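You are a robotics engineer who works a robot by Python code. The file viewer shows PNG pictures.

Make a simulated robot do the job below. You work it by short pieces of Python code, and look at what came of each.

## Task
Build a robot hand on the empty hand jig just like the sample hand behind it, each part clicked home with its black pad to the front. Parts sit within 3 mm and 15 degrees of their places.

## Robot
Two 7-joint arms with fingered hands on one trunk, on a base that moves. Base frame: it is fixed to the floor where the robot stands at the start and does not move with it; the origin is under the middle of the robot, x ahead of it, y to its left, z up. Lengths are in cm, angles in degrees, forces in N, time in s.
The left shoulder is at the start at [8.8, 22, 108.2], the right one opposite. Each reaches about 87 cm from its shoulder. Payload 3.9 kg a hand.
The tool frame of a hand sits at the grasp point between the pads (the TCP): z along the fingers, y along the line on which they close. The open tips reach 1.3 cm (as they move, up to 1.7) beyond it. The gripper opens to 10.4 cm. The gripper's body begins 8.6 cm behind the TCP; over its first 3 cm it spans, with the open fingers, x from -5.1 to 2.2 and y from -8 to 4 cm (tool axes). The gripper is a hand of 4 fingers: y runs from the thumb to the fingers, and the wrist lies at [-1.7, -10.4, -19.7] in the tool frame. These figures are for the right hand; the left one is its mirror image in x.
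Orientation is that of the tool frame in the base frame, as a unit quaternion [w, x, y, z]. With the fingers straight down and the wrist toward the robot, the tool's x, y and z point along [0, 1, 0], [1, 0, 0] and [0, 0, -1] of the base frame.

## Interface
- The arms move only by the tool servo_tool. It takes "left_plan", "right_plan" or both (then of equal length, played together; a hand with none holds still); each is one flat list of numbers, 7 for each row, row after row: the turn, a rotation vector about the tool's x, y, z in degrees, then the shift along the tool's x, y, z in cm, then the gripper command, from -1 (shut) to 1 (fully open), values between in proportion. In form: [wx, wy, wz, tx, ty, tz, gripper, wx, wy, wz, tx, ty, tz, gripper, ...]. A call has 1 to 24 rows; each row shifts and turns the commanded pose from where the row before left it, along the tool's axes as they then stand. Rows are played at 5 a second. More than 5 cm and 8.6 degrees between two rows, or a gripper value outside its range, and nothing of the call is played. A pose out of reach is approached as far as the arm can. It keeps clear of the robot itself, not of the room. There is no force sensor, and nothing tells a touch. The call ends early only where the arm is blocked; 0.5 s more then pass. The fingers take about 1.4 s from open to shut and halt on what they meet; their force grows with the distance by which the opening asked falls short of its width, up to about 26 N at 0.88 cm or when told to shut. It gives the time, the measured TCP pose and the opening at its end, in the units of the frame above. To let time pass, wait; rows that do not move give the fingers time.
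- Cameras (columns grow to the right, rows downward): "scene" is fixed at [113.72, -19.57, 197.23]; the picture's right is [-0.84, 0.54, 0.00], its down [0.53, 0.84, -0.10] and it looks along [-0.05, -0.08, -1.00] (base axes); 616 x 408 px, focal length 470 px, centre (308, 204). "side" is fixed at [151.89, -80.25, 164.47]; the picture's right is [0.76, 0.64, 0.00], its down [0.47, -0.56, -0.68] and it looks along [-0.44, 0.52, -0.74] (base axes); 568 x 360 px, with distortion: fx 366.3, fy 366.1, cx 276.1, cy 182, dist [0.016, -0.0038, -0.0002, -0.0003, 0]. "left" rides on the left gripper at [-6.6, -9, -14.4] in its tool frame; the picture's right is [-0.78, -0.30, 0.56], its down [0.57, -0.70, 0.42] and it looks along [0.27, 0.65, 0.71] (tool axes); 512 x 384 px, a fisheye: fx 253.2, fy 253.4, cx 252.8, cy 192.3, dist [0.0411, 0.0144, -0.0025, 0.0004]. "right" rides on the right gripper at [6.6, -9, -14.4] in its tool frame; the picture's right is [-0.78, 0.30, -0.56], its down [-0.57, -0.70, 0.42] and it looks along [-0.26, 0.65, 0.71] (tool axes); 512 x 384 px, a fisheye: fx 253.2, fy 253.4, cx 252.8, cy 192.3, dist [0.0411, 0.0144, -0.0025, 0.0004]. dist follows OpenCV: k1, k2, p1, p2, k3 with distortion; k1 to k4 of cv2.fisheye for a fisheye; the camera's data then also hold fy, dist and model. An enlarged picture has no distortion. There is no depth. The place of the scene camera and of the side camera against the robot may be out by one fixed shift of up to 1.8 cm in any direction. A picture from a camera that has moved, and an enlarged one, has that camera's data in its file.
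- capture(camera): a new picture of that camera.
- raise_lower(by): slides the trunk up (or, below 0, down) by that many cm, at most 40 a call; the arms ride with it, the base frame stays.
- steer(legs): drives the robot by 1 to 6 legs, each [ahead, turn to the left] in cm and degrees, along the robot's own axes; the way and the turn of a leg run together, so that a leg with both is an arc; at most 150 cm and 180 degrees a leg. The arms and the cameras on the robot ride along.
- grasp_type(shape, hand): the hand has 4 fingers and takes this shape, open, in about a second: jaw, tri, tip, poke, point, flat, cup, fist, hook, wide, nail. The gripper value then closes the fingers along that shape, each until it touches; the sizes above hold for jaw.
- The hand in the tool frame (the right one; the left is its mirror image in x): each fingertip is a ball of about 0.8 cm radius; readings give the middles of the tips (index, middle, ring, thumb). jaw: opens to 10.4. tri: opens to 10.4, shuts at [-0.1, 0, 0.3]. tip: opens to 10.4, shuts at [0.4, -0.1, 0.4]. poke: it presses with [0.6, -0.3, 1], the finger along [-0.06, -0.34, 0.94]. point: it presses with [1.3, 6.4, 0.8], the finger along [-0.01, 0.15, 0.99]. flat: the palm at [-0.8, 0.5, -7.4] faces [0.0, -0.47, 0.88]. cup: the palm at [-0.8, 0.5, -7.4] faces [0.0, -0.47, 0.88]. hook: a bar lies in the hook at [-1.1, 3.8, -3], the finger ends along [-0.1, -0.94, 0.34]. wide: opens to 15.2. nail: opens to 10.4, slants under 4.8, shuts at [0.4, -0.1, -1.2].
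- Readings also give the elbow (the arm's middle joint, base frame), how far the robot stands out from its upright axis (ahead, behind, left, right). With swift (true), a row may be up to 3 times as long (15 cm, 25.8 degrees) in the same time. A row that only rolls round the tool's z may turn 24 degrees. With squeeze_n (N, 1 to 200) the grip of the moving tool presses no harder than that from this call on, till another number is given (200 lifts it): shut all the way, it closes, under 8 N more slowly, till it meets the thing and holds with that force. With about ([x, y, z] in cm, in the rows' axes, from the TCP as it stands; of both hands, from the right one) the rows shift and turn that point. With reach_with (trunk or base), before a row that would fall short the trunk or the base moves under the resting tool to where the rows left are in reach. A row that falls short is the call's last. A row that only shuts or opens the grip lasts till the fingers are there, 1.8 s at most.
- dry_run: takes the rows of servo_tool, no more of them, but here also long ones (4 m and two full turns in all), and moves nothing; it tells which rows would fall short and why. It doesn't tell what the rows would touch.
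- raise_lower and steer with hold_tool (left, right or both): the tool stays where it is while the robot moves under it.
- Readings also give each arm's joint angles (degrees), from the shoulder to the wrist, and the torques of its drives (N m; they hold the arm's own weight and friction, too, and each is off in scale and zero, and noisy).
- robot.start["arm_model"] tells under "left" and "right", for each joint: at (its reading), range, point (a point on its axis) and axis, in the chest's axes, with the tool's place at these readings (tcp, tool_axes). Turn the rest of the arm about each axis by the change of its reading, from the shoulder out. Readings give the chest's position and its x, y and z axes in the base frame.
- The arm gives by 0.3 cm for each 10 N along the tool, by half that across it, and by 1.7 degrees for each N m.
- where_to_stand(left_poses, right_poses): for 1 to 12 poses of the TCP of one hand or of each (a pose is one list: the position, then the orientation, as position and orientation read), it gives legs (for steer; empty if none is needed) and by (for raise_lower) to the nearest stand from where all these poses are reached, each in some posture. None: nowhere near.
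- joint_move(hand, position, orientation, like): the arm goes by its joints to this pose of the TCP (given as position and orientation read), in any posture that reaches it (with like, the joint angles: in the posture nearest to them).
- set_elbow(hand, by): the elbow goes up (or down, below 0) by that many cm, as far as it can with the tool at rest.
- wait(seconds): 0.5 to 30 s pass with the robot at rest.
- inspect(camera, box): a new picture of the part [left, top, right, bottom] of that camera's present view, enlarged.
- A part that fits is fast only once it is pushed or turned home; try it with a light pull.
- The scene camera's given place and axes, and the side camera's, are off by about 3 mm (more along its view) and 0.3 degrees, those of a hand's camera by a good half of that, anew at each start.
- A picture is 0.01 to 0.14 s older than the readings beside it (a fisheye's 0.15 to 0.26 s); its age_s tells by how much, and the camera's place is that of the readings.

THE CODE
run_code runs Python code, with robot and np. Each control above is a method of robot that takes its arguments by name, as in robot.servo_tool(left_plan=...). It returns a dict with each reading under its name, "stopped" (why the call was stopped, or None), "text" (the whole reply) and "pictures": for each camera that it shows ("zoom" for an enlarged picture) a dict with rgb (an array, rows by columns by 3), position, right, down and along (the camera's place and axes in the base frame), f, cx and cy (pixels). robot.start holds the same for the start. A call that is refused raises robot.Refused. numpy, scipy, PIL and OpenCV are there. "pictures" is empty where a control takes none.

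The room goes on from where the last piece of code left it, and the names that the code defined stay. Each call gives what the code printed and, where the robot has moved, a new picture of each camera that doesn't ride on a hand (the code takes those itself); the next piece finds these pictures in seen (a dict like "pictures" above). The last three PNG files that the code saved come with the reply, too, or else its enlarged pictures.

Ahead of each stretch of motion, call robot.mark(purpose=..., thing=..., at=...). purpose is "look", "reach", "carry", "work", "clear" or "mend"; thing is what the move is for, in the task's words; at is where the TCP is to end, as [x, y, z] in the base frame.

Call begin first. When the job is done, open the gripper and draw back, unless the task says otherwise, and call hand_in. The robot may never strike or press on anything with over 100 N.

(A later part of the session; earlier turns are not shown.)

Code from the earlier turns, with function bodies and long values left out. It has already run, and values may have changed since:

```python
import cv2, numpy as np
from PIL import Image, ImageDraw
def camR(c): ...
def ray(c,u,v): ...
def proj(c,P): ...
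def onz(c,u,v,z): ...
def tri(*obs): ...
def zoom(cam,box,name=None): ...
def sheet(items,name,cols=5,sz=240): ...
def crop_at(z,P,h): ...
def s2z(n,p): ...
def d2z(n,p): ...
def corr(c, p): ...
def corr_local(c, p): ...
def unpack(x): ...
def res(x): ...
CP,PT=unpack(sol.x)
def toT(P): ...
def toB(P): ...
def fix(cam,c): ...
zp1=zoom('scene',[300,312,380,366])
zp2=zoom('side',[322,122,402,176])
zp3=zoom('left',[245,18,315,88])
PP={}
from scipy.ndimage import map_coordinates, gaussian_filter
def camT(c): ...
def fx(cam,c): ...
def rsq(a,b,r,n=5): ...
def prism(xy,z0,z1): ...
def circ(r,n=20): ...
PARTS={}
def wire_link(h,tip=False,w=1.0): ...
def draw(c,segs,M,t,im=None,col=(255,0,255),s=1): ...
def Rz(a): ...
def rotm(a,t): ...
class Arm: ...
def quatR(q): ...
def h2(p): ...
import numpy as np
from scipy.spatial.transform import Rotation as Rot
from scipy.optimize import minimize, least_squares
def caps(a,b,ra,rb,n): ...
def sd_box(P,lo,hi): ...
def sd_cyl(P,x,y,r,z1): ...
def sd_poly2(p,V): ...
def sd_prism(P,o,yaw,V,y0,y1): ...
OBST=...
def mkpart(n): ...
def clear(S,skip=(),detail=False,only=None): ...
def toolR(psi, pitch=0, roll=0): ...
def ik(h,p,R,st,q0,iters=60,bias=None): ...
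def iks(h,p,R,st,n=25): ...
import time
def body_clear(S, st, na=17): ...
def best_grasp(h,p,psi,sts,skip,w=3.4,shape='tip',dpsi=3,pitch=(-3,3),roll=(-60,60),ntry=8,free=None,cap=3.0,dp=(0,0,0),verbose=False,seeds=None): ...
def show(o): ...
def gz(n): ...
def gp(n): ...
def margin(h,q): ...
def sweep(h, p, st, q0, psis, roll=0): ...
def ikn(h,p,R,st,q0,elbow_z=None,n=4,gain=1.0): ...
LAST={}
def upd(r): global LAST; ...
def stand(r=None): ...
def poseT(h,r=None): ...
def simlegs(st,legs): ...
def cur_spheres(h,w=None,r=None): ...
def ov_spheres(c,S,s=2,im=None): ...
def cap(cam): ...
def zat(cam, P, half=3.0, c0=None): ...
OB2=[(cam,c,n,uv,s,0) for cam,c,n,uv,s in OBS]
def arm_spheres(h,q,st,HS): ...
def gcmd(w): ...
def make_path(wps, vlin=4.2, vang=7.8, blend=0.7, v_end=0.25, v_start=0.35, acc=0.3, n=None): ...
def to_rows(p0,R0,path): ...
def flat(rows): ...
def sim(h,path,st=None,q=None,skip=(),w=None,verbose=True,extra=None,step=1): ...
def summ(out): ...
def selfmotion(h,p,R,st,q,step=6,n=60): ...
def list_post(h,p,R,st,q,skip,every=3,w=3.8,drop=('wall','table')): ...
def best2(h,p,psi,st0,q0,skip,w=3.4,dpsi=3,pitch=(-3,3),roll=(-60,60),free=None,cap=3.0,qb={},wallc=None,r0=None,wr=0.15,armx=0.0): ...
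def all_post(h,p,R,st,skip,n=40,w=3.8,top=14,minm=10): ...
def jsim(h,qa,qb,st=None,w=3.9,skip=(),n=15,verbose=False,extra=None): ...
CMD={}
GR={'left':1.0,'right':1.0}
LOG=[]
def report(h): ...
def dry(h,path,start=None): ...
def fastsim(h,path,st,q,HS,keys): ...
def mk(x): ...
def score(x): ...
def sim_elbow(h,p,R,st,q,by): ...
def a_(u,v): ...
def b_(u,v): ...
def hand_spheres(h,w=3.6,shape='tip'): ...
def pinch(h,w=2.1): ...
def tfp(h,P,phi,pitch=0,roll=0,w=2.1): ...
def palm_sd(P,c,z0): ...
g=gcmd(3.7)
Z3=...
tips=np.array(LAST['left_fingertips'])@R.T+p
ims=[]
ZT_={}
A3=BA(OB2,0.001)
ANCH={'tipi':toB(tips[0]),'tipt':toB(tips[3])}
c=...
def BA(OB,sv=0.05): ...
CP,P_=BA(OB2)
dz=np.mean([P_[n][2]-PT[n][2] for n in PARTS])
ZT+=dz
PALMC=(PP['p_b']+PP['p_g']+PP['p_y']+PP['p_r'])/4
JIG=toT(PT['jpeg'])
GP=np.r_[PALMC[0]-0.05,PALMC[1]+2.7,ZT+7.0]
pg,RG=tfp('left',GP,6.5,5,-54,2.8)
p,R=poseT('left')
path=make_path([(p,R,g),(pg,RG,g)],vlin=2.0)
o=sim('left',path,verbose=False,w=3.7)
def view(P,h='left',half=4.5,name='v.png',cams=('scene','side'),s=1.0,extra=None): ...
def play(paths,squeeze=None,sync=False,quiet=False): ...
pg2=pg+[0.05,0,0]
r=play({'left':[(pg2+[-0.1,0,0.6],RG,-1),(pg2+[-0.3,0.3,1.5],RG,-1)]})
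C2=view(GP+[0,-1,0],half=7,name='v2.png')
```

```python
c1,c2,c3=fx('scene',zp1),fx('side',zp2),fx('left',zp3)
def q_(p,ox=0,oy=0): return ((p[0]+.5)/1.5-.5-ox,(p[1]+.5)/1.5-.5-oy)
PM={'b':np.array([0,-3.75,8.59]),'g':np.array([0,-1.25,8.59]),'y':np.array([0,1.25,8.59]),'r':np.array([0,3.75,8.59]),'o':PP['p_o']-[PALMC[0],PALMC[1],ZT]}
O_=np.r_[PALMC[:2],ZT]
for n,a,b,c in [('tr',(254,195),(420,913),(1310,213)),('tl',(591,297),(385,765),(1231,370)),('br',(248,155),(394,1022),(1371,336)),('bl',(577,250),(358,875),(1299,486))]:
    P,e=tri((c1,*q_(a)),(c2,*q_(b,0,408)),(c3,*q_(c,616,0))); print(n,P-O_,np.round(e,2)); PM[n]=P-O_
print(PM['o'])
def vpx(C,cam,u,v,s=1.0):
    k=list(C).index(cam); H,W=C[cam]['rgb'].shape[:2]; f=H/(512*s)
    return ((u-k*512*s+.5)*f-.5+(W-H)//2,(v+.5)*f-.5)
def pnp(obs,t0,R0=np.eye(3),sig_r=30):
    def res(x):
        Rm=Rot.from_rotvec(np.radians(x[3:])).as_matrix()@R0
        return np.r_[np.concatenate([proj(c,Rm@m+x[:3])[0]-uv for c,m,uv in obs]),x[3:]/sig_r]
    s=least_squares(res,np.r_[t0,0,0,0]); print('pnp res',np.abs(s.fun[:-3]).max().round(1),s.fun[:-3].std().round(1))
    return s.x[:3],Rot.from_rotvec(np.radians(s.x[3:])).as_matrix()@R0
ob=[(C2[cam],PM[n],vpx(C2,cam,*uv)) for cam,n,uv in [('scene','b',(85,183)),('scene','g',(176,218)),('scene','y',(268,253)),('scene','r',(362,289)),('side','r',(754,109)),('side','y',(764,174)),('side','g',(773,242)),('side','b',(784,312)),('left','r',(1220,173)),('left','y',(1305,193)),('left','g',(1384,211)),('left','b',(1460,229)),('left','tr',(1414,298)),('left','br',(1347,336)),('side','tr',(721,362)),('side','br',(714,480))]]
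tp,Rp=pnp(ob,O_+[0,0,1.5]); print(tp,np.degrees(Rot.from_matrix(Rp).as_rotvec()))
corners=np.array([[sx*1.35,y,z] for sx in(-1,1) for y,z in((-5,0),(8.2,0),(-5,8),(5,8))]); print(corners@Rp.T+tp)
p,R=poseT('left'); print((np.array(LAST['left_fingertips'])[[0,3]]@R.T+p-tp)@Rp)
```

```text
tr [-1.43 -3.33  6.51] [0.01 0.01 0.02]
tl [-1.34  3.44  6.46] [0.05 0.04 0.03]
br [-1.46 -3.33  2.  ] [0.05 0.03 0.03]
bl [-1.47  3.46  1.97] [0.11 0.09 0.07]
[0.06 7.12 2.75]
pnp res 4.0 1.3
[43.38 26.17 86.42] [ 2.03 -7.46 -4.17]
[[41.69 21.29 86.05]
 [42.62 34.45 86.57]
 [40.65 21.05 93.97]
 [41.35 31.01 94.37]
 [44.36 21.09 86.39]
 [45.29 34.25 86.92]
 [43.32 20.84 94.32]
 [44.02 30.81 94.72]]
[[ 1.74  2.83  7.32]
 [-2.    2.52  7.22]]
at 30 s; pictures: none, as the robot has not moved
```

```python
HELD={'left':(R.T@(tp-p),R.T@Rp)}
def tool_for(h,t,Rm):
    tl,Rl=HELD[h]; R=Rm@Rl.T; return np.array(t,float)-R@tl,R
def pinch(h,w=2.1):
    s=1 if h=='right' else -1
    mid=np.array([s*0.25,-0.08,0.28]); y=np.array([s*1.0,w+1.25,0.1]); y/=np.linalg.norm(y); x=np.cross(y,[0,0,1.]); x/=np.linalg.norm(x); return mid,np.c_[x,y,np.cross(x,y)]
def bestq(h,p,R,st,seeds,skip=()):
    HS=hand_spheres(h,3.2); best=None
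    for q0 in seeds:
        q,ok=ik(h,p,R,st,q0,100)
        if not ok: continue
        for qq in selfmotion(h,p,R,st,q,step=12,n=20):
            S=arm_spheres(h,qq,st,HS)[0]; v=min(margin(h,qq)/4,body_clear(S,st),clear(S[:17],skip=skip).min())
            if best is None or v>best[0]: best=(v,qq)
    return best
t0=time.time()
for X in (-34,-38,-42):
  for zc in (122,129.2,136):
    s=np.array([X,20,1.5,zc]); line=[]
    for nm,h,P,phi,seeds in [('L98','left',[0,-3.75,98],0,[[10,15,-50,110,10,-70,70]]),('L107','left',[0,1.25,106.5],0,[[10,15,-50,110,10,-70,70]]),('L98r','left',[0,3.75,98],0,[[10,15,-50,110,10,-70,70]]),('R180','right',[0,1.25,98],180,[[47,65,-77,120,-84,87,62]]),('R0','right',[0,-1.25,104],0,[[20,60,-40,130,-90,100,-160],[20,30,-40,130,40,-100,40]]),
        ('r_b','left',gp('r_b'),-120,[[30,48,-65,120,74,-43,-80]]),('g_a','right',gp('g_a'),-43,[[40,60,-60,50,-120,40,-100]])]:
        b=bestq(h,*tfp(h,P,phi),s,seeds); line.append(f"{nm}:{b[0]:.1f}" if b else nm+':--')
        if b and nm in('L98','R0') and zc==129.2: line.append(str(b[1].round()))
    print(X,zc,' '.join(line))
print(time.time()-t0)
```

```text
-34 122 L98:4.0 L107:-- L98r:-- R180:5.8 R0:-- r_b:1.7 g_a:2.9
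-34 129.2 L98:-- L107:-- L98r:1.4 R180:6.1 R0:-- r_b:4.0 g_a:2.9
-34 136 L98:2.4 L107:0.5 L98r:2.7 R180:6.3 R0:-- r_b:6.3 g_a:2.9
-38 122 L98:5.1 L107:-- L98r:-- R180:6.2 R0:-- r_b:3.8 g_a:2.9
-38 129.2 L98:0.7 [  40.  -20.  -75.   79.   -6. -112.   98.] L107:-- L98r:1.5 R180:6.6 R0:-- r_b:5.4 g_a:2.9
-38 136 L98:2.8 L107:0.7 L98r:5.9 R180:6.7 R0:1.2 r_b:6.3 g_a:2.9
-42 122 L98:5.4 L107:-- L98r:-- R180:6.6 R0:0.8 r_b:5.6 g_a:2.9
-42 129.2 L98:4.1 [ 93.  -6. -95.  86.  56. -92. 132.] L107:-- L98r:1.9 R180:6.7 R0:0.7 [  13.   83.  -16.  141. -134.   83. -104.] r_b:6.3 g_a:2.9
-42 136 L98:3.0 L107:1.1 L98r:6.5 R180:7.1 R0:1.8 r_b:6.3 g_a:--
8.382371187210083
at 30 s; pictures: none, as the robot has not moved
```

```python
t0=time.time()
sd_=[[10,15,-50,110,10,-70,70],[60,5,-80,90,40,-90,110]]
for X in (-40,-45,-50):
  for zc in (129.2,136,143):
    s=np.array([X,20,1.5,zc]); line=[]
    for nm,h,P,phi,rl,seeds in [('L98','left',[0,3.75,98],0,0,sd_),('L107','left',[0,1.25,106.5],0,0,sd_),('L98/20','left',[0,3.75,98],0,-20,sd_),('L107/20','left',[0,1.25,106.5],0,-20,sd_),('R180','right',[0,1.25,98],180,0,[[47,65,-77,120,-84,87,62]]),('R0/14','right',[0,-1.25,104],0,14,[[20,60,-40,130,-90,100,-160],[13,83,-16,135,-134,83,-104]]),
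        ('b_d','left',gp('b_d'),-5,0,[[20,30,-40,80,40,-50,40]]),('y_d','left',gp('y_d'),-115,0,[[14,57,-46,74,113,-59,-130]]),('g_a','right',gp('g_a'),-43,14,[[40,60,-60,50,-120,40,-100]])]:
        b=bestq(h,*tfp(h,P,phi,0,rl),s,seeds); line.append(f"{nm}:{b[0]:.1f}" if b else nm+':--')
        if b and nm in('L107','L107/20'): line.append(str(b[1].round()))
    print(X,zc,' '.join(line))
print(time.time()-t0)
```

```text
-40 129.2 L98:7.0 L107:7.6 [117.   8. -96. 108.  77. -85. 141.] L98/20:6.7 L107/20:6.1 [ 91.  19. -89. 120.  47. -89. 146.] R180:6.6 R0/14:1.4 b_d:3.0 y_d:12.3 g_a:7.5
-40 136 L98:6.2 L107:6.5 [ 104.    3. -100.  104.   65.  -88.  142.] L98/20:7.5 L107/20:6.7 [ 79.  15. -94. 114.  35. -88. 145.] R180:6.9 R0/14:1.5 b_d:4.0 y_d:12.1 g_a:5.1
-40 143 L98:5.7 L107:5.5 [  84.   -1. -101.   96.   48.  -93.  138.] L98/20:8.8 L107/20:7.4 [ 68.  12. -98. 106.  24. -85. 142.] R180:7.4 R0/14:3.1 b_d:4.5 y_d:11.4 g_a:--
-45 129.2 L98:7.7 L107:7.9 [116.   9. -99. 101.  76. -81. 134.] L98/20:7.9 L107/20:7.6 [ 93.  21. -91. 113.  49. -81. 142.] R180:7.0 R0/14:2.8 b_d:3.0 y_d:11.0 g_a:--
-45 136 L98:6.8 L107:6.8 [ 104.    4. -102.   97.   65.  -83.  136.] L98/20:8.8 L107/20:7.7 [ 83.  17. -95. 108.  38. -81. 141.] R180:7.4 R0/14:3.6 b_d:3.9 y_d:11.4 g_a:--
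-45 143 L98:5.8 L107:5.9 [ 79.   1. -97.  88.  42. -91. 128.] L98/20:9.0 L107/20:8.4 [ 65.  13. -93.  99.  23. -81. 134.] R180:7.7 R0/14:4.3 b_d:4.4 y_d:-- g_a:--
-50 129.2 L98:7.8 L107:8.0 [109.   9. -98.  93.  71. -82. 126.] L98/20:9.7 L107/20:9.3 [ 90.  21. -89. 105.  49. -78. 134.] R180:6.9 R0/14:5.1 b_d:3.4 y_d:9.7 g_a:--
-50 136 L98:6.8 L107:7.0 [ 94.   5. -97.  88.  57. -86. 125.] L98/20:9.9 L107/20:9.5 [ 79.  17. -91. 100.  38. -77. 133.] R180:7.8 R0/14:5.9 b_d:4.5 y_d:-- g_a:--
-50 143 L98:5.5 L107:5.8 [ 80.   0. -97.  80.  44. -85. 122.] L98/20:8.7 L107/20:9.0 [ 72.  13. -95.  93.  30. -73. 134.] R180:7.9 R0/14:5.5 b_d:4.4 y_d:-- g_a:--
12.836918354034424
at 30 s; pictures: none, as the robot has not moved
```

```python
def held_spheres(h,pts):
    tl,Rl=HELD[h]; pts=np.array(pts,float); return np.c_[pts[:,:3]@Rl.T+tl,pts[:,3]]
PS=[[0,y,z,1.6] for y in(-3.8,0,3.8) for z in(1.2,4,7)]+[[0,7,1.2,1.5]]
del OBST['palm']
EX=held_spheres('left',PS); st=stand(); I3=np.eye(3)
pc,Rc=CMD['left']
w1=[(pc,Rc,-1),(*tool_for('left',[42.6,29.5,90.5],Rp),-1),(*tool_for('left',[41,39,94],Rp),-1),(*tool_for('left',[37,47,101.5],I3),-1)]
path1=make_path(w1,vlin=3.5,vang=6,blend=1.2); o=sim('left',path1,extra=EX,w=2.3,step=1); print(summ(o))
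st2=st+[-16,-0.43,0,0]
ps,Rs=path1[-1][:2]; ps=ps+[-16,-0.43,0]
w2=[(ps,Rs,-1),(*tool_for('left',[6,38,101.5],I3),-1),(*tool_for('left',[JIG[0]-1,10,97],I3),-1),(*tool_for('left',[JIG[0],JIG[1]+0.5,93],I3),-1),(*tool_for('left',[JIG[0],JIG[1],90.6],I3),-1)]
path2=make_path(w2,vlin=4,blend=1.5); o2=sim('left',path2,st=st2,q=o[-1][1],extra=EX,w=2.3,step=2); print(summ(o2))
```

```text
0 ok [42.4 29.6 94.4] [ 45.  52. -75.  83.   2.  -6. 139.] el [  2.  62. 118.] [(1.31, 'wall', 20), (1.39, 'table', 71), (1.93, 'card', 15)] body 23.8
1 ok [42.1 30.9 96. ] [ 47.  56. -77.  86.   3.  -6. 140.] el [  1.  63. 119.] [(1.47, 'card', 67), (1.63, 'wall', 20), (1.75, 'y_c', 80)] body 24.7
2 ok [41.6 33.1 97.8] [ 48.  61. -78.  90.   4.  -5. 141.] el [  1.  64. 121.] [(1.32, 'y_c', 80), (1.59, 'card', 67), (2.1, 'wall', 20)] body 25.7
3 ok [41.1 35.9 99.1] [ 49.  66. -78.  92.   5.  -2. 142.] el [ -0.  66. 123.] [(1.81, 'y_c', 77), (2.6, 'wall', 20), (3.52, 'card', 67)] body 26.5
4 ok [ 40.6  38.8 100.2] [ 49.  71. -79.  93.   6.   1. 142.] el [ -2.  67. 124.] [(2.62, 'y_c', 74), (3.1, 'wall', 20), (5.83, 'g_b', 71)] body 27.1
5 ok [ 40.   41.6 101.5] [ 50.  75. -80.  94.   7.   5. 143.] el [ -3.  68. 126.] [(3.68, 'wall', 20), (3.81, 'y_c', 74), (5.69, 'card2', 53)] body 27.7
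6 ok [ 39.2  44.  103.3] [ 54.  80. -85.  96.   8.   7. 146.] el [ -4.  69. 129.] [(3.62, 'card2', 52), (4.46, 'wall', 20), (5.5, 'y_c', 71)] body 28.1
7 ok [ 38.3  46.3 105.4] [ 61.  86. -92.  98.   8.  10. 150.] el [ -5.  69. 132.] [(1.72, 'card2', 51), (5.31, 'wall', 20), (7.64, 'y_c', 71)] body 28.2
8 ok [ 37.6  48.2 107.1] [ 68.  89. -99.  99.   6.  13. 156.] el [ -6.  69. 134.] [(0.9, 'card2', 34), (6.05, 'wall', 20), (9.56, 'card', 73)] body 28.2
9 ok [ 37.1  49.4 108.2] [  72.   92. -103.   99.    4.   16.  160.] el [ -7.  69. 135.] [(1.43, 'card2', 34), (6.54, 'wall', 20), (9.22, 'card', 73)] body 28.1
10 ok [ 36.9  50.  108.7] [  74.   93. -105.   99.    2.   17.  162.] el [ -7.  70. 135.] [(1.65, 'card2', 35), (6.77, 'wall', 20), (9.15, 'card', 73)] body 28.1
('ok', [(0.9, 'card2', 34), (1.31, 'wall', 20), (1.32, 'y_c', 80), (1.39, 'table', 71)], 'body 23.8', 'q', array([  74.,   93., -105.,   99.,    2.,   17.,  162.]), 'el', array([ -7.,  70., 135.]), 'maxdq', np.float64(7.0))
0 ok [ 19.7  48.9 108.7] [  73.   94. -104.  102.    2.   15.  161.] el [-24.  69. 136.] [(2.69, 'card', 71), (8.52, 'cardrib', 71), (9.64, 'tube2', 71)] body 28.1
2 ok [ 14.4  45.9 108.7] [  68.  102. -101.  117.    4.    8.  157.] el [-28.  70. 136.] [(5.16, 'card', 71), (7.87, 'cardrib', 71), (9.78, 'tube2', 74)] body 28.4
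4 ok [  8.1  42.  108.7] [ -4. 107. -29. 129.  -4.   1. 163.] el [-32.  70. 136.] [(5.87, 'fork', 77), (8.42, 'foot', 71), (10.36, 'card', 71)] body 26.1
6 ok [  4.6  35.9 107.9] [  5. 104. -40. 140.  -1. -13. 156.] el [-32.  71. 134.] [(3.18, 'fork', 80), (7.06, 'foot', 77), (12.02, 'r_b', 71)] body 18.6
8 FAIL [  2.7  28.6 106.8] [ 45.  93. -85. 140. -16. -23. 168.] el [-26.  70. 131.] [(5.33, 'foot', 80), (6.43, 'fork', 80), (9.91, 'b_c', 71)] body 16.0
10 FAIL [  0.8  21.4 105.6] [ 53.  76. -95. 140. -16. -40. 168.] el [-19.  68. 127.] [(5.97, 'tube1', 71), (7.97, 'r_b', 80), (7.98, 'b_c', 74)] body 11.9
12 ok [ -0.8  14.1 104.3] [ 59.  57. -99. 141.  -9. -62. 167.] el [-12.  62. 123.] [(6.6, 'tube1', 74), (6.97, 'g_c', 74), (8.27, 'jig', 71)] body 8.2
14 ok [ -0.7   7.2 101.6] [ 59.  40. -99. 130.  -7. -68. 168.] el [ -9.  55. 119.] [(4.08, 'jig', 71), (4.53, 'g_c', 80), (4.67, 'tube1', 80)] body 8.6
16 ok [-0.3  3.6 98.5] [  58.   31. -100.  120.   -8.  -67.  169.] el [ -8.  51. 116.] [(0.97, 'jig', 74), (3.87, 'g_c', 80), (4.69, 'tube1', 80)] body 9.9
17 ok [-0.3  3.1 97.8] [  58.   30. -100.  119.   -9.  -67.  170.] el [ -8.  51. 116.] [(0.28, 'jig', 74), (3.96, 'g_c', 80), (4.93, 'tube1', 80)] body 10.3
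('FAIL', [(0.28, 'jig', 74), (2.69, 'card', 71), (3.18, 'fork', 80), (3.87, 'g_c', 80)], 'body 8.1', 'q', array([  58.,   30., -100.,  119.,   -9.,  -67.,  170.]), 'el', array([ -8.,  51., 116.]), 'maxdq', np.float64(59.0))
at 30 s; pictures: none, as the robot has not moved
```

```python
for top,mid in (([37,43.5,110],[12,25,110]),([37,40,115],[14,20,111]),([38,43.5,106],[12,30,106])):
    w1=[(pc,Rc,-1),(*tool_for('left',[42.6,29.5,91],Rp),-1),(*tool_for('left',[41.5,36,96],Rp),-1),(*tool_for('left',top,Rz(-10)),-1)]
    path1=make_path(w1,vlin=3.5,vang=6,blend=1.2); o=sim('left',path1,extra=EX,w=2.3,verbose=False); print(summ(o))
    ps,Rs=path1[-1][:2]; pb=ps+[-16,-0.43,0]
    ob=sim('left',[(ps+(pb-ps)*t,Rs,-1) for t in (0,)],q=o[-1][1],extra=EX,verbose=False)
    print('  base',[clear(arm_spheres('left',o[-1][1],st+[-d,0,0,0],np.vstack([hand_spheres('left',2.3),EX]))[0],detail=True)[0] for d in (4,8,12,16)])
    w2=[(pb,Rs,-1),(*tool_for('left',mid,Rz(-10)),-1),(*tool_for('left',[JIG[0]+1,3,98],I3),-1),(*tool_for('left',[JIG[0],JIG[1],93],I3),-1),(*tool_for('left',[JIG[0],JIG[1],90.6],I3),-1)]
    path2=make_path(w2,vlin=4,blend=1.5); o2=sim('left',path2,st=st2,q=o[-1][1],extra=EX,w=2.3,verbose=False); print('  ',summ(o2),[int(x[1][6]) for x in o2])
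list_post('left',*tool_for('left',[JIG[0],JIG[1],89],I3),st2,o2[-1][1],('jig',),every=2)
```

```text
('ok', [(1.3, 'wall', 20), (1.43, 'table', 71), (1.51, 'card', 67), (1.8, 'y_c', 80)], 'body 23.8', 'q', array([ 102.,   90., -126.,   95.,   -2.,   30.,  170.]), 'el', array([ -5.,  68., 140.]), 'maxdq', np.float64(11.0))
  base [(2.95, 'card', 71), (0.31, 'card', 71), (1.35, 'card', 71), (4.5, 'card', 71)]
   ('ok', [(0.28, 'jig', 74), (3.96, 'g_c', 80), (4.77, 'card', 71), (4.83, 'tube1', 80)], 'body 9.5', 'q', array([  58.,   30., -101.,  119.,   -9.,  -67.,  170.]), 'el', array([ -8.,  51., 116.]), 'maxdq', np.float64(10.0)) [169, 169, 169, 169, 169, 169, 169, 169, 169, 169, 168, 168, 167, 169, 169, 169, 169]
('FAIL', [(1.3, 'wall', 20), (1.44, 'table', 71), (1.51, 'card', 67), (1.82, 'y_c', 80)], 'body 23.8', 'q', array([ 120.,   87., -140.,   99.,    7.,   28.,  167.]), 'el', array([ -5.,  66., 144.]), 'maxdq', np.float64(13.0))
  base [(4.63, 'card', 71), (2.38, 'card', 71), (3.2, 'card', 71), (6.01, 'card', 74)]
   ('FAIL', [(0.28, 'jig', 74), (3.96, 'g_c', 80), (4.83, 'tube1', 80), (4.98, 'table', 71)], 'body 9.5', 'q', array([  58.,   30., -100.,  119.,   -9.,  -67.,  170.]), 'el', array([ -8.,  51., 116.]), 'maxdq', np.float64(10.0)) [166, 166, 166, 169, 169, 169, 169, 169, 169, 169, 168, 168, 168, 168, 169, 169, 169]
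('ok', [(1.3, 'wall', 20), (1.42, 'table', 71), (1.52, 'card', 67), (1.78, 'y_c', 80)], 'body 23.8', 'q', array([  92.,   87., -120.,   92.,    3.,   28.,  163.]), 'el', array([ -4.,  68., 138.]), 'maxdq', np.float64(10.0))
  base [(3.98, 'card', 73), (0.93, 'card', 73), (0.06, 'card', 71), (1.82, 'card', 71)]
   ('ok', [(0.28, 'jig', 74), (2.13, 'card', 71), (3.96, 'g_c', 80), (4.83, 'tube1', 80)], 'body 9.4', 'q', array([  58.,   30., -101.,  119.,   -9.,  -67.,  170.]), 'el', array([ -8.,  51., 116.]), 'maxdq', np.float64(10.0)) [163, 165, 167, 167, 169, 169, 169, 169, 169, 169, 169, 168, 168, 168, 168, 169, 169]
[-33. -19. -55. 110. -27. -47.  68.] el [-45.  29. 105.] [(16.5, 'g_c', 16), (18.14, 'b_b', 16)] body 0
[-26. -13. -56. 110. -27. -49.  76.] el [-43.  32. 103.] [(16.5, 'g_c', 16), (18.14, 'b_b', 16)] body 2
[-20.  -8. -57. 111. -27. -51.  85.] el [-41.  35. 102.] [(16.5, 'g_c', 16), (18.14, 'b_b', 16)] body 3
[-14.  -2. -59. 111. -26. -53.  93.] el [-39.  38. 101.] [(16.5, 'g_c', 16), (18.14, 'b_b', 16)] body 5
[ -8.   3. -61. 112. -25. -55. 101.] el [-36.  41. 100.] [(16.5, 'g_c', 16), (18.14, 'b_b', 16)] body 6
[ -1.   8. -64. 112. -24. -56. 109.] el [-33.  44. 100.] [(16.5, 'g_c', 16), (18.14, 'b_b', 16)] body 6
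[  5.  13. -67. 113. -23. -58. 117.] el [-30.  46. 101.] [(16.21, 'g_c', 15), (17.44, 'foot', 9)] body 7
[ 12.  17. -71. 113. -21. -60. 125.] el [-27.  48. 102.] [(15.67, 'foot', 9), (15.84, 'g_c', 15)] body 8
[ 19.  21. -75. 114. -20. -61. 133.] el [-23.  49. 103.] [(14.06, 'foot', 7), (14.32, 'fork', 7)] body 9
[ 26.  24. -80. 114. -18. -63. 140.] el [-20.  51. 105.] [(12.18, 'fork', 7), (12.55, 'foot', 7)] body 9
[ 33.  26. -85. 115. -16. -64. 148.] el [-17.  51. 107.] [(10.51, 'fork', 7), (11.63, 'foot', 7)] body 10
[ 41.  28. -90. 115. -14. -64. 155.] el [-14.  51. 109.] [(9.49, 'fork', 7), (11.46, 'foot', 7)] body 10
[ 48.  29. -95. 116. -13. -65. 162.] el [-11.  51. 112.] [(9.27, 'fork', 7), (11.97, 'foot', 9)] body 11
[  56.   29. -101.  116.  -11.  -65.  170.] el [ -9.  51. 115.] [(9.88, 'fork', 7), (12.45, 'foot', 10)] body 11
at 30 s; pictures: none, as the robot has not moved
```

```python
for top,yaw in (([35,45,99],20),([34,45.5,98],30),([36,45,100],12)):
    w1=[(pc,Rc,-1),(*tool_for('left',[42.6,29.5,91],Rp),-1),(*tool_for('left',[41.3,36.5,95],Rp),-1),(*tool_for('left',top,Rz(yaw)),-1)]
    path1=make_path(w1,vlin=3.5,vang=6,blend=1.2); o=sim('left',path1,extra=EX,w=2.3,verbose=False); print(summ(o))
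    for back,dz in ((16,0),(20,0),(16,7)):
        s2=st+[-back,-0.43,0,dz]
        ps,Rs=path1[-1][:2]; pb=ps+[-back,-0.43,dz]
        print('  base',back,dz,min(clear(arm_spheres('left',o[-1][1],st+[-d,0,0,dz],np.vstack([hand_spheres('left',2.3),EX]))[0],detail=True)[0] for d in range(0,back+1,2)),end='')
        w2=[(pb,Rs,-1),(*tool_for('left',[9,40,101+dz/2],Rz(yaw)),-1),(*tool_for('left',[5,22,100],Rz(yaw/2)),-1),(*tool_for('left',[JIG[0]+.5,3,96],I3),-1),(*tool_for('left',[JIG[0],JIG[1],92.5],I3),-1),(*tool_for('left',[JIG[0],JIG[1],90.6],I3),-1)]
        path2=make_path(w2,vlin=4,blend=1.5); o2=sim('left',path2,st=s2,q=o[-1][1],extra=EX,w=2.3,verbose=False,skip=('jig',)); print('  ',summ(o2),max(int(x[1][3]) for x in o2))
```

```text
('ok', [(1.31, 'wall', 20), (1.48, 'card', 67), (1.48, 'table', 71), (1.8, 'y_c', 80)], 'body 23.8', 'q', array([ 37.,  96., -68., 120.,   8., -18., 160.]), 'el', array([-11.,  71., 132.]), 'maxdq', np.float64(6.0))
  base 16 0 (1.4, 'card', 71)   ('FAIL', [(0.99, 'card', 71), (3.8, 'fork', 80), (3.96, 'g_c', 80), (4.62, 'tube1', 80)], 'body 9.1', 'q', array([  57.,   30., -100.,  118.,   -9.,  -67.,  168.]), 'el', array([ -8.,  51., 116.]), 'maxdq', np.float64(22.0)) 141
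  base 20 0 (1.4, 'card', 71)   ('ok', [(3.52, 'fork', 80), (3.73, 'card', 71), (3.96, 'g_c', 80), (4.62, 'tube1', 80)], 'body 12.2', 'q', array([ 46.,  29., -88., 114.,  -8., -61., 155.]), 'el', array([-16.,  51., 112.]), 'maxdq', np.float64(8.0)) 140
  base 16 7 (1.7, 'card', 71)   ('ok', [(3.77, 'card', 71), (3.96, 'g_c', 80), (4.62, 'tube1', 80), (4.98, 'table', 71)], 'body 9.5', 'q', array([ 24.,  23., -83., 106., -23., -55., 146.]), 'el', array([-21.,  50., 111.]), 'maxdq', np.float64(19.0)) 139
('ok', [(1.31, 'wall', 20), (1.45, 'table', 71), (1.49, 'card', 67), (1.73, 'y_c', 80)], 'body 23.8', 'q', array([ 27.,  95., -60., 125.,   3., -31., 169.]), 'el', array([-12.,  71., 131.]), 'maxdq', np.float64(6.0))
  base 16 0 (2.11, 'card', 71)   ('FAIL', [(1.44, 'card', 71), (3.54, 'fork', 80), (3.96, 'g_c', 80), (4.63, 'tube1', 80)], 'body 3.4', 'q', array([  5.,  12., -66., 115., -22., -61., 114.]), 'el', array([-30.,  45., 101.]), 'maxdq', np.float64(62.0)) 141
  base 20 0 (2.11, 'card', 71)   ('ok', [(3.13, 'fork', 80), (3.79, 'card', 71), (3.96, 'g_c', 80), (4.63, 'tube1', 80)], 'body 10.6', 'q', array([ 26.,  22., -73., 112., -12., -61., 133.]), 'el', array([-23.,  49., 105.]), 'maxdq', np.float64(28.0)) 141
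  base 16 7 (2.42, 'card', 71)   ('ok', [(3.95, 'card', 71), (3.96, 'g_c', 80), (4.63, 'tube1', 80), (4.98, 'table', 71)], 'body 8.9', 'q', array([ 24.,  23., -83., 106., -23., -55., 146.]), 'el', array([-21.,  50., 111.]), 'maxdq', np.float64(11.0)) 141
('ok', [(1.31, 'wall', 20), (1.47, 'table', 71), (1.48, 'card', 67), (1.78, 'y_c', 80)], 'body 23.8', 'q', array([ 55.,  96., -86., 115.,  15.,  -6., 152.]), 'el', array([-10.,  70., 134.]), 'maxdq', np.float64(6.0))
  base 16 0 (1.31, 'card', 71)   ('FAIL', [(0.96, 'card', 71), (3.96, 'g_c', 80), (4.16, 'fork', 80), (4.62, 'tube1', 80)], 'body 9.0', 'q', array([ 55.,  30., -98., 118.,  -9., -67., 166.]), 'el', array([ -9.,  51., 115.]), 'maxdq', np.float64(29.0)) 141
  base 20 0 (1.31, 'card', 71)   ('ok', [(3.77, 'card', 71), (3.96, 'g_c', 80), (4.02, 'fork', 80), (4.62, 'tube1', 80)], 'body 12.5', 'q', array([ 51.,  30., -92., 114.,  -7., -61., 160.]), 'el', array([-14.,  51., 114.]), 'maxdq', np.float64(8.0)) 139
  base 16 7 (1.61, 'card', 71)   ('ok', [(3.78, 'card', 71), (3.96, 'g_c', 80), (4.62, 'tube1', 80), (4.98, 'table', 71)], 'body 9.9', 'q', array([ 24.,  23., -82., 106., -23., -55., 146.]), 'el', array([-21.,  50., 111.]), 'maxdq', np.float64(21.0)) 137
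at 30 s; pictures: none, as the robot has not moved
```

```python
w1=[(pc,Rc,-1),(*tool_for('left',[42.6,29.5,91],Rp),-1),(*tool_for('left',[41.3,36.5,95],Rp),-1),(*tool_for('left',[35,45.5,99],Rz(20)),-1)]
path1=make_path(w1,vlin=3.5,vang=6,blend=1.2); s=summ(sim('left',path1,extra=EX,w=2.3,verbose=False)); print(s)
if s[0]=='ok' and s[1][0][0]>1 and dry('left',path1,CMD['left']):
    r=play({'left':path1}); print(r['left_fingertips'])
    p,R=poseT('left'); C=view(p+R@HELD['left'][0]+[0,0,6],half=8)
```

```text
('ok', [(1.31, 'wall', 20), (1.48, 'card', 67), (1.48, 'table', 71), (1.8, 'y_c', 80)], 'body 23.8', 'q', array([ 36.,  96., -68., 120.,   8., -17., 161.]), 'el', array([-12.,  71., 132.]), 'maxdq', np.float64(6.0))
t=32.8 left p [ 33.7   48.1  106.42] err (array([-0.14, -0.17,  0.18]), array([ 0.37,  0.  , -0.03])) w 2.21 q [ 34.  96. -65. 121.  10. -18. 158.] el [-12.  71. 132.] st [-24.14  20.1    1.53 129.23] [(6.04, 'card2', 28), (8.77, 'card', 47), (11.19, 'wall', 23)]
[[-0.77, 1.7, 0.33], [1.11, -0.31, -5.75], [2.97, -0.58, -6.38], [-0.16, -2.01, 0.2]]
at 33 s; pictures: scene, side, v.png
```

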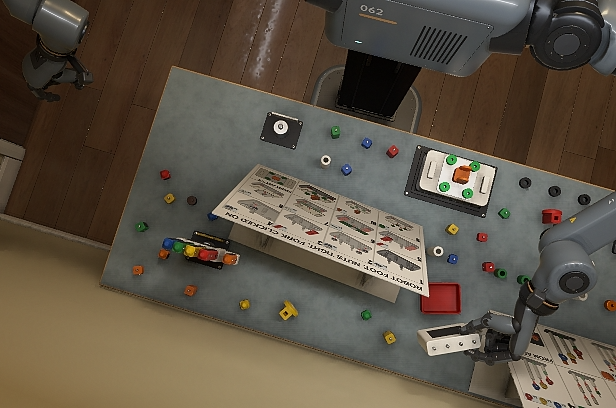

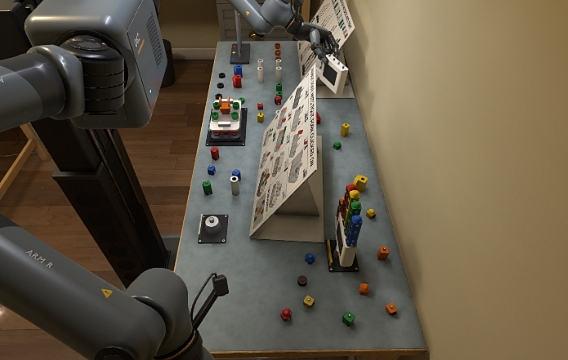

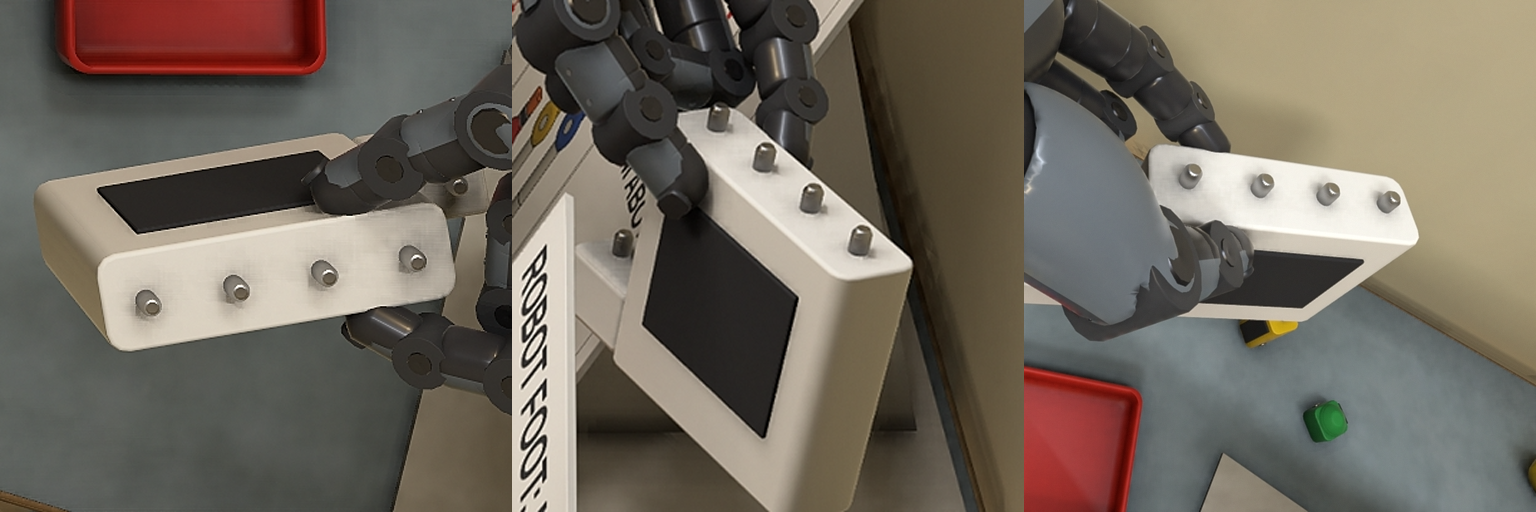

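```python
for k,v in {'tr':[-1.44,-3.39,6.49],'tl':[-1.44,3.39,6.49],'br':[-1.44,-3.39,2.0],'bl':[-1.44,3.39,2.0]}.items(): PM[k]=np.array(v)
PM['o']=np.array([0,7.12,2.75])
def palm_fit(C,L,s=1.0):
    p,R=poseT('left'); ob=[(C[cam],PM[n],vpx(C,cam,*uv,s)) for cam,d in L.items() for n,uv in d.items()]
    tp,Rp=pnp(ob,p+R@HELD['left'][0],R@HELD['left'][1],100)
    old=HELD['left']; HELD['left']=(R.T@(tp-p),R.T@Rp)
    print('palm',tp,Rot.from_matrix(Rp).as_euler('xyz',degrees=True),'in-hand change',np.degrees(Rot.from_matrix(old[1].T@HELD['left'][1]).as_rotvec()),'tips',(np.array(LAST['left_fingertips'])[[0,3]]@R.T+p-tp)@Rp)
    return tp,Rp
tp,Rp=palm_fit(C,{'scene':dict(b=(153,306),g=(241,292),y=(329,277),r=(417,262),o=(461,187),br=(98,188),bl=(321,151),tr=(135,234)),'side':dict(r=(720,111),y=(767,150),g=(815,191),b=(863,232),o=(624,237),tr=(798,297),br=(765,437),bl=(643,323)),'left':dict(r=(1195,169),y=(1267,179),g=(1333,188),b=(1396,197),tr=(1364,260),br=(1308,308))})
EX=held_spheres('left',PS); q=np.array(LAST['left_joint angles']); st=stand()
for dz in (0,7): print([clear(arm_spheres('left',q,st+[-d,0,0,dz],np.vstack([hand_spheres('left',2.3),EX]))[0],detail=True)[0] for d in range(0,19,3)])
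```

```text
pnp res 3.3 1.1
palm [34.31 45.06 99.44] [ 0.7   6.21 25.57] in-hand change [0.06 6.38 5.54] tips [[ 1.84  2.74  7.26]
 [-1.91  2.44  7.19]]
[(6.04, 'card2', 28), (6.69, 'card', 73), (4.46, 'card', 73), (2.68, 'card', 73), (1.91, 'card', 72), (1.53, 'card', 71), (2.47, 'card', 71)]
[(7.45, 'card', 72), (4.91, 'card', 72), (2.95, 'card', 72), (2.08, 'card', 71), (1.93, 'card', 71), (3.24, 'card', 71), (5.33, 'card', 71)]
at 33 s; pictures: none, as the robot has not moved
```

```python
def resync():
    for h in('left','right'): CMD[h]=poseT(h)
def trunk(by):
    r=upd(robot.raise_lower(by=by)); resync(); print('trunk',stand(),r['stopped'])
def drive(legs):
    r=upd(robot.steer(legs=legs)); resync(); print('drive',stand(),r['stopped'],r.get('cut short'))
trunk(7); drive([[-17,0]]); report('left'); print(LAST['left_fingertips'])
pb,Rs=CMD['left']
w2=[(pb,Rs,-1),(*tool_for('left',[9,39,104.5],Rz(22)),-1),(*tool_for('left',[5,22,100.5],Rz(10)),-1),(*tool_for('left',[JIG[0]+.5,3,96],I3),-1),(*tool_for('left',[JIG[0],JIG[1],93],I3),-1),(*tool_for('left',[JIG[0],JIG[1],90.8],I3),-1)]
path2=make_path(w2,vlin=4,blend=1.5); o2=sim('left',path2,extra=EX,w=2.3,verbose=False,skip=('jig',)); s=summ(o2); print(s)
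if s[1][0][0]>1.5 and dry('left',path2,CMD['left']):
    r=play({'left':path2}); print(r['left_fingertips'])
    p,R=poseT('left'); C=view(np.array([0,1,94.5]),half=8.5,s=1.25)
```

```text
trunk [-24.15  20.14   1.53 136.05] None
drive [-40.98  19.69   1.35 135.94] None None
t=36.2 left p [ 16.93  47.57 113.46] err (array([0., 0., 0.]), array([0., 0., 0.])) w 2.24 q [ 32.  96. -62. 121.  12. -18. 155.] el [-29.  71. 139.] st [-40.98  19.69   1.35 135.94] [(12.03, 'card', 26), (17.35, 'cardrib', 50), (19.29, 'fork', 40)]
[[-0.77, 1.7, 0.33], [1.11, -0.31, -5.75], [2.97, -0.58, -6.38], [-0.09, -2.05, 0.16]]
('ok', [(4.03, 'g_c', 80), (4.66, 'card', 71), (4.72, 'tube1', 80), (5.18, 'table', 71)], 'body 10.8', 'q', array([ 23.,  25., -81., 103., -29., -47., 143.]), 'el', array([-22.,  51., 111.]), 'maxdq', np.float64(18.0))
t=40.0 left p [-0.36  3.1  97.6 ] err (array([-0.22, -0.1 , -0.18]), array([-0.09, -0.18, -0.15])) w 2.19 q [ 17.  23. -76. 103. -30. -45. 137.] el [-25.  50. 110.] st [-40.93  19.75   1.35 135.93] [(6.14, 'tube1', 37), (7.17, 'jig', 50), (7.53, 'g_c', 39)]
[[-0.7, 1.67, 0.37], [1.11, -0.31, -5.75], [2.97, -0.58, -6.38], [-0.03, -1.95, 0.18]]
at 40 s; pictures: scene, side, v.png
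```

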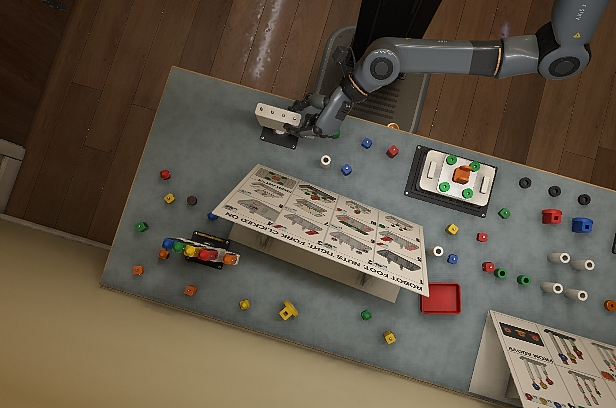

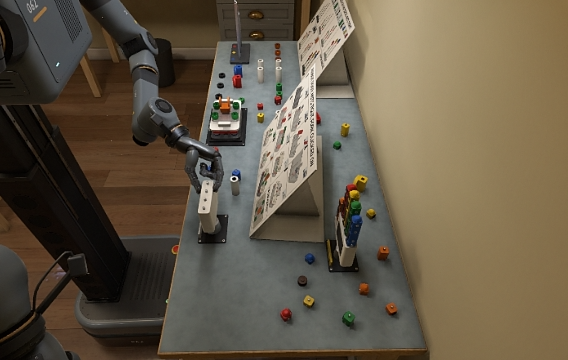

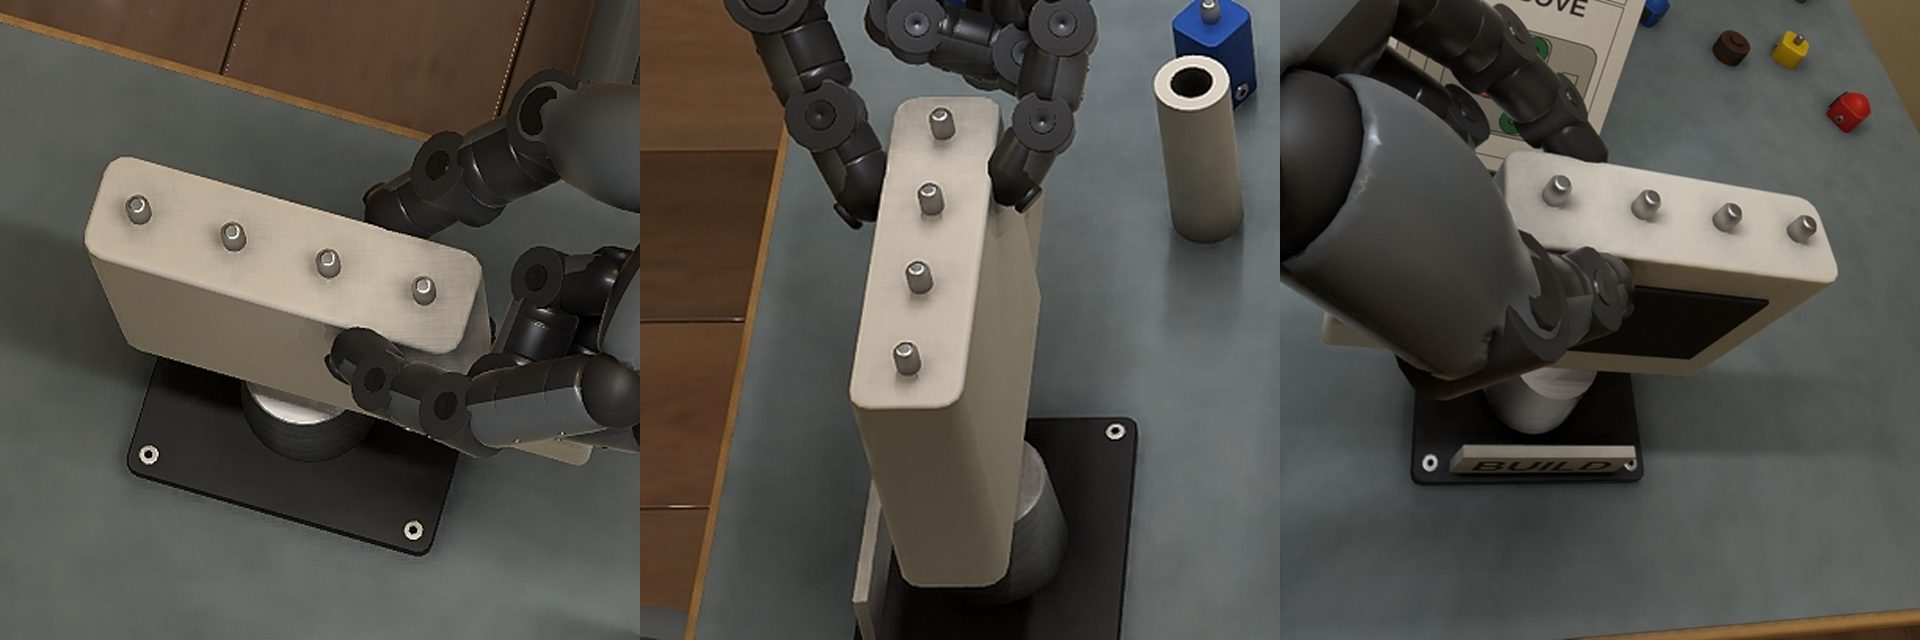

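```python
src='''
from scipy.spatial import ConvexHull
class Solid:
    def __init__(s,V,use=True,tag=''):
        s.V=np.array(V,float); s.eq=np.unique(np.round(ConvexHull(s.V).equations,4),axis=0); s.use=use; s.tag=tag
def rbox(a,b,r,z0,z1,f=0.1,cx=0,cy=0):
    V=[]
    for dz,df in((0,f),(.3*f,.3*f),(f,0)):
        o=rsq(a-df,b-df,max(r-df,.02),4)+[cx,cy]
        V+=[np.c_[o,np.full(len(o),z0+dz)],np.c_[o,np.full(len(o),z1-dz)]]
    return np.vstack(V)
def lathe(prof,cx=0,cy=0,n=20): return np.vstack([np.c_[circ(r,n)+[cx,cy],np.full(n,z)] for r,z in prof])
def peg(y,z): return Solid(lathe([(.29,z),(.29,z+.47),(.18,z+.6)],0,y),tag='peg')
def padx(x0,x1,hw,z0,z1): return Solid([[x,y,z] for x in(x0,x1) for y in(-hw,hw) for z in(z0,z1)],tag='pad')
def world(objs):
    return [(s,t,R) for sol,t,R in objs for s in sol]
def occluded(o,P,WS,own,sph):
    D=P-o; L=np.linalg.norm(D,axis=1); occ=np.zeros(len(P),bool)
    for s,t,R in WS:
        if s is own[0] and t is own[1]: continue
        ol=(o-t)@R; Dl=D@R; n=s.eq[:,:3]; num=-(n@ol+s.eq[:,3]+0.01); den=Dl@n.T
        with np.errstate(divide='ignore',invalid='ignore'): tt=num/den
        t0=np.where(den<0,tt,-1e9).max(1); t1=np.where(den>0,tt,1e9).min(1)
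        occ|=(t0<t1)&(t0<1-0.03/L)&(t1>0)
    if sph is not None:
        U=D/L[:,None]; W=sph[:,:3]-o; al=U@W.T; d2=(W**2).sum(1)-al**2
        occ|=((d2<(sph[:,3]+0.12)**2)&(al<L[:,None]+sph[:,3]+1.0)&(al>2.5)).any(1)
    return occ
def sil(c,obj,WS,sph,step=4.0):
    sol,t,R=obj; M=[];N=[];TG=[]; H,W=c['rgb'].shape[:2]
    for s in sol:
        if not s.use: continue
        uv=proj(c,s.V@R.T+t); h=ConvexHull(uv).vertices; a=uv[h]; b=np.roll(a,-1,0); e=b-a; l=np.linalg.norm(e,axis=1)+1e-9; cs=np.r_[0,np.cumsum(l)]
        u=np.arange(step/2,cs[-1],step); i=np.searchsorted(cs,u)-1; f=((u-cs[i])/l[i])[:,None]
        m=s.V[h][i]*(1-f)+np.roll(s.V[h],-1,0)[i]*f; n=np.c_[e[i,1],-e[i,0]]/l[i,None]
        if len(m)==0: continue
        P=m@R.T+t; p=proj(c,P); ok=~occluded(c['position'],P,WS,(s,t),sph)&(p[:,0]>8)&(p[:,1]>8)&(p[:,0]<W-8)&(p[:,1]<H-8)
        M.append(m[ok]);N.append(n[ok]);TG+=[s.tag]*ok.sum()
    return np.vstack(M),np.vstack(N),np.array(TG)
def grads(c):
    if 'gx' not in c:
        I=gaussian_filter(np.sqrt(c['rgb'].astype(np.float32)+4)*12,(0.9,0.9,0)); c['gy'],c['gx']=np.gradient(I,axis=(0,1))
    return c['gx'],c['gy']
def resp(c,p,n):
    gx,gy=grads(c); sh=p.shape[:-1]; x=p[...,0].astype(np.float32).reshape(sh[0],-1); y=p[...,1].astype(np.float32).reshape(sh[0],-1)
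    a=cv2.remap(gx,x,y,cv2.INTER_LINEAR); b=cv2.remap(gy,x,y,cv2.INTER_LINEAR); nx=n[:,0][:,None,None]; ny=n[:,1][:,None,None]
    along=np.linalg.norm(a*nx+b*ny,axis=-1); across=np.linalg.norm(-a*ny+b*nx,axis=-1)
    return np.maximum(along-0.7*across,0).reshape(sh)
def best_shift(c,p,n,rad):
    g=np.arange(-rad,rad+1,1.0); sh=np.stack(np.meshgrid(g,g),-1).reshape(-1,2)
    r=resp(c,p[:,None,:]+sh[None],n); sc=(r/(r+4)).mean(0); k=(sc-0.03*(sh**2).sum(1)/rad**2).argmax(); return sh[k],sc[k]
def match(c,p,n,rad):
    g=np.arange(-rad,rad+.01,0.25); r=resp(c,p[:,None,:]+g[None,:,None]*n[:,None,:],n)
    k=(r*np.exp(-0.5*(g/rad)**2)).argmax(1); rk=r[np.arange(len(p)),k]; ok=(k>0)&(k<len(g)-1)&(rk>1.5)
    return p+g[k][:,None]*n,np.where(ok,np.sqrt(rk/(rk+5)),0)
def pxcm(c,P): return c['f']/((P-c['position'])@c['along'])
def lock(c,refs,WS,sph,rad_cm=0.35):
    # shift this picture's centre so that the known things fit
    tot=np.zeros(2)
    for it in range(3):
        P=[];N=[]
        for ob in refs:
            m,n,_=sil(c,ob,WS,sph); P.append(m@ob[2].T+ob[1]); N.append(n)
        P=np.vstack(P);N=np.vstack(N)
        if len(P)<25: return None
        p=proj(c,P); k=pxcm(c,P.mean(0))
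        if it==0: d,sc=best_shift(c,p,N,int(rad_cm*k)+2)
        else:
            q,w=match(c,p,N,3); d=least_squares(lambda d:np.r_[w*((p+d-q)*N).sum(1),d*0.3],[0,0],loss='soft_l1',f_scale=0.7).x
        c['cx']+=d[0]; c['cy']+=d[1]; tot+=d
    return tot/k,sc,len(P)
def fit(cams,sol,t,R,others,sph,rad_cm=0.4,sig_t=0.5,sig_r=8,iters=4,coarse=True,prior=None):
    t=np.array(t,float); t0=t.copy(); R0=R.copy(); x=np.zeros(6); cen=np.vstack([s.V for s in sol]).mean(0)
    def pose(x):
        Rm=Rot.from_rotvec(np.radians(x[3:])).as_matrix()@R0; return t0+R0@cen+x[:3]-Rm@cen,Rm
    for it in range(iters):
        ob=(sol,t,R); WS=world([ob]+others); data=[]; info=[]
        for c in cams:
            m,n,tg_=sil(c,ob,WS,sph)
            if len(m)<15: continue
            p=proj(c,m@R.T+t); k=pxcm(c,t); sc=0
            if it==0 and coarse: d,sc=best_shift(c,p,n,int(rad_cm*k)+2); p=p+d
            q,w=match(c,p,n,max(3,k*(0.12,0.1,0.06,0.04)[min(it,3)])); data.append((c,m,n,q,w*np.sqrt(60/max(60,len(m))),k)); info.append((c.get('cam'),len(m),round(float((w>0).mean()),2)))
        def res(x):
            tt,Rm=pose(x)
            return np.r_[np.concatenate([w*((proj(c,m@Rm.T+tt)-q)*n).sum(1)/(0.7+k*0.012) for c,m,n,q,w,k in data]),x[:3]/sig_t,x[3:]/sig_r,prior(tt,Rm) if prior else []]
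        s=least_squares(res,x,loss='soft_l1',f_scale=0.5); x=s.x; t,R=pose(x)
    e=[]
    for c,m,n,q,w,k in data:
        d=np.abs(((proj(c,m@R.T+t)-q)*n).sum(1))[w>0]; e.append(round(float(np.median(d)/k*10),2) if len(d) else None)
    return t,R,list(zip(info,e))
def overlay(c,objs,sph,cols=((255,0,255),(0,255,255),(0,255,0)),s=1.0):
    im=cv2.resize(c['rgb'],None,fx=s,fy=s,interpolation=cv2.INTER_CUBIC); WS=world([o for g in objs for o in g])
    for g,col in zip(objs,cols):
        for ob in g:
            m,n,_=sil(c,ob,WS,sph,step=5/s)
            if len(m):
                for u,v in (proj(c,m@ob[2].T+ob[1])+.5)*s-.5: cv2.circle(im,(int(round(u*16)),int(round(v*16))),10,col,-1,cv2.LINE_AA,4)
    return im
def handS(h):
    p,R=poseT(h); w=LAST[h+'_gripper_width']; S=hand_spheres(h,w)[:-4]; T=np.array(LAST[h+'_fingertips'])
    S[9,:3]=T[0]; S[33,:3]=T[3]; S=np.vstack([S,np.c_[T[1:3],[.85,.85]]])
    return np.c_[S[:,:3]@R.T+p,S[:,3]]
def sheet2(C,objs,sph,name='v.png',sz=600):
    ims=[]
    for c in C.values():
        H,W=c['rgb'].shape[:2]; s=sz/H; im=overlay(c,objs,sph,s=s); H,W=im.shape[:2]; ims.append(cv2.resize(im[:,(W-H)//2:(W-H)//2+H],(sz,sz)))
    Image.fromarray(np.hstack(ims)).save(name)
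'''
open('vis.py','w').write(src); exec(src)
PALM=[Solid(rbox(1.33,5.0,0.5,0,7.99,0.12)),Solid(rbox(1.23,1.9,0.3,0,2.15,0.12,cy=6.3)),padx(-1.44,-1.3,3.39,2.0,6.49)]+[peg(y,7.99) for y in(-3.75,-1.25,1.25,3.75)]+[peg(7.12,2.15)]
JIGS=[Solid(rbox(3.5,4.4,0.45,ZT,ZT+0.5,0.05)),Solid(lathe([(1.98,ZT+.5),(1.6,88.9)],n=32)),Solid(lathe([(.55,88.9),(.55,89.6),(.35,89.88)])),Solid([[x,y,z] for x in(-3.25,-2.85) for y in(-3.15,3.15) for z in(ZT+.5,ZT+2.1)],use=False)]
JIGS+=[Solid(lathe([(.28,ZT+.5),(.28,ZT+.55)],x,y)) for x in(-3,3) for y in(-3.9,3.9)]
JO=(JIGS,np.r_[JIG[:2],0],I3)
tp,Rp=palm_fit(C,{'scene':dict(b=(137,205),g=(232,231),y=(327,258),r=(423,286)),'side':dict(r=(943,117),y=(931,191),g=(918,269),b=(906,350)),'left':dict(r=(1563,183),y=(1651,198),g=(1732,210),b=(1807,223),tr=(1769,300),br=(1694,359))},1.25)
sph=handS('left')
t2,R2,info=fit(list(C.values()),PALM,tp,Rp,[JO],sph,rad_cm=0.15); print(t2,Rot.from_matrix(R2).as_euler('xyz',degrees=True),info)
sheet2(C,[[(PALM,t2,R2)],[JO]],sph,sz=640)
```

```text
pnp res 2.1 0.9
palm [-0.21  0.29 90.71] [ 1.36 -0.32 -0.33] in-hand change [ 1.45 -0.14 -0.18] tips [[ 1.68  2.63  7.03]
 [-2.    2.42  6.95]]
[-0.13  0.36 90.75] [ 1.74 -1.2  -0.38] [(('scene', 179, 0.99), 0.31), (('side', 194, 0.99), 0.35), (('left', 223, 0.99), 0.44)]
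at 40 s; pictures: v.png
```

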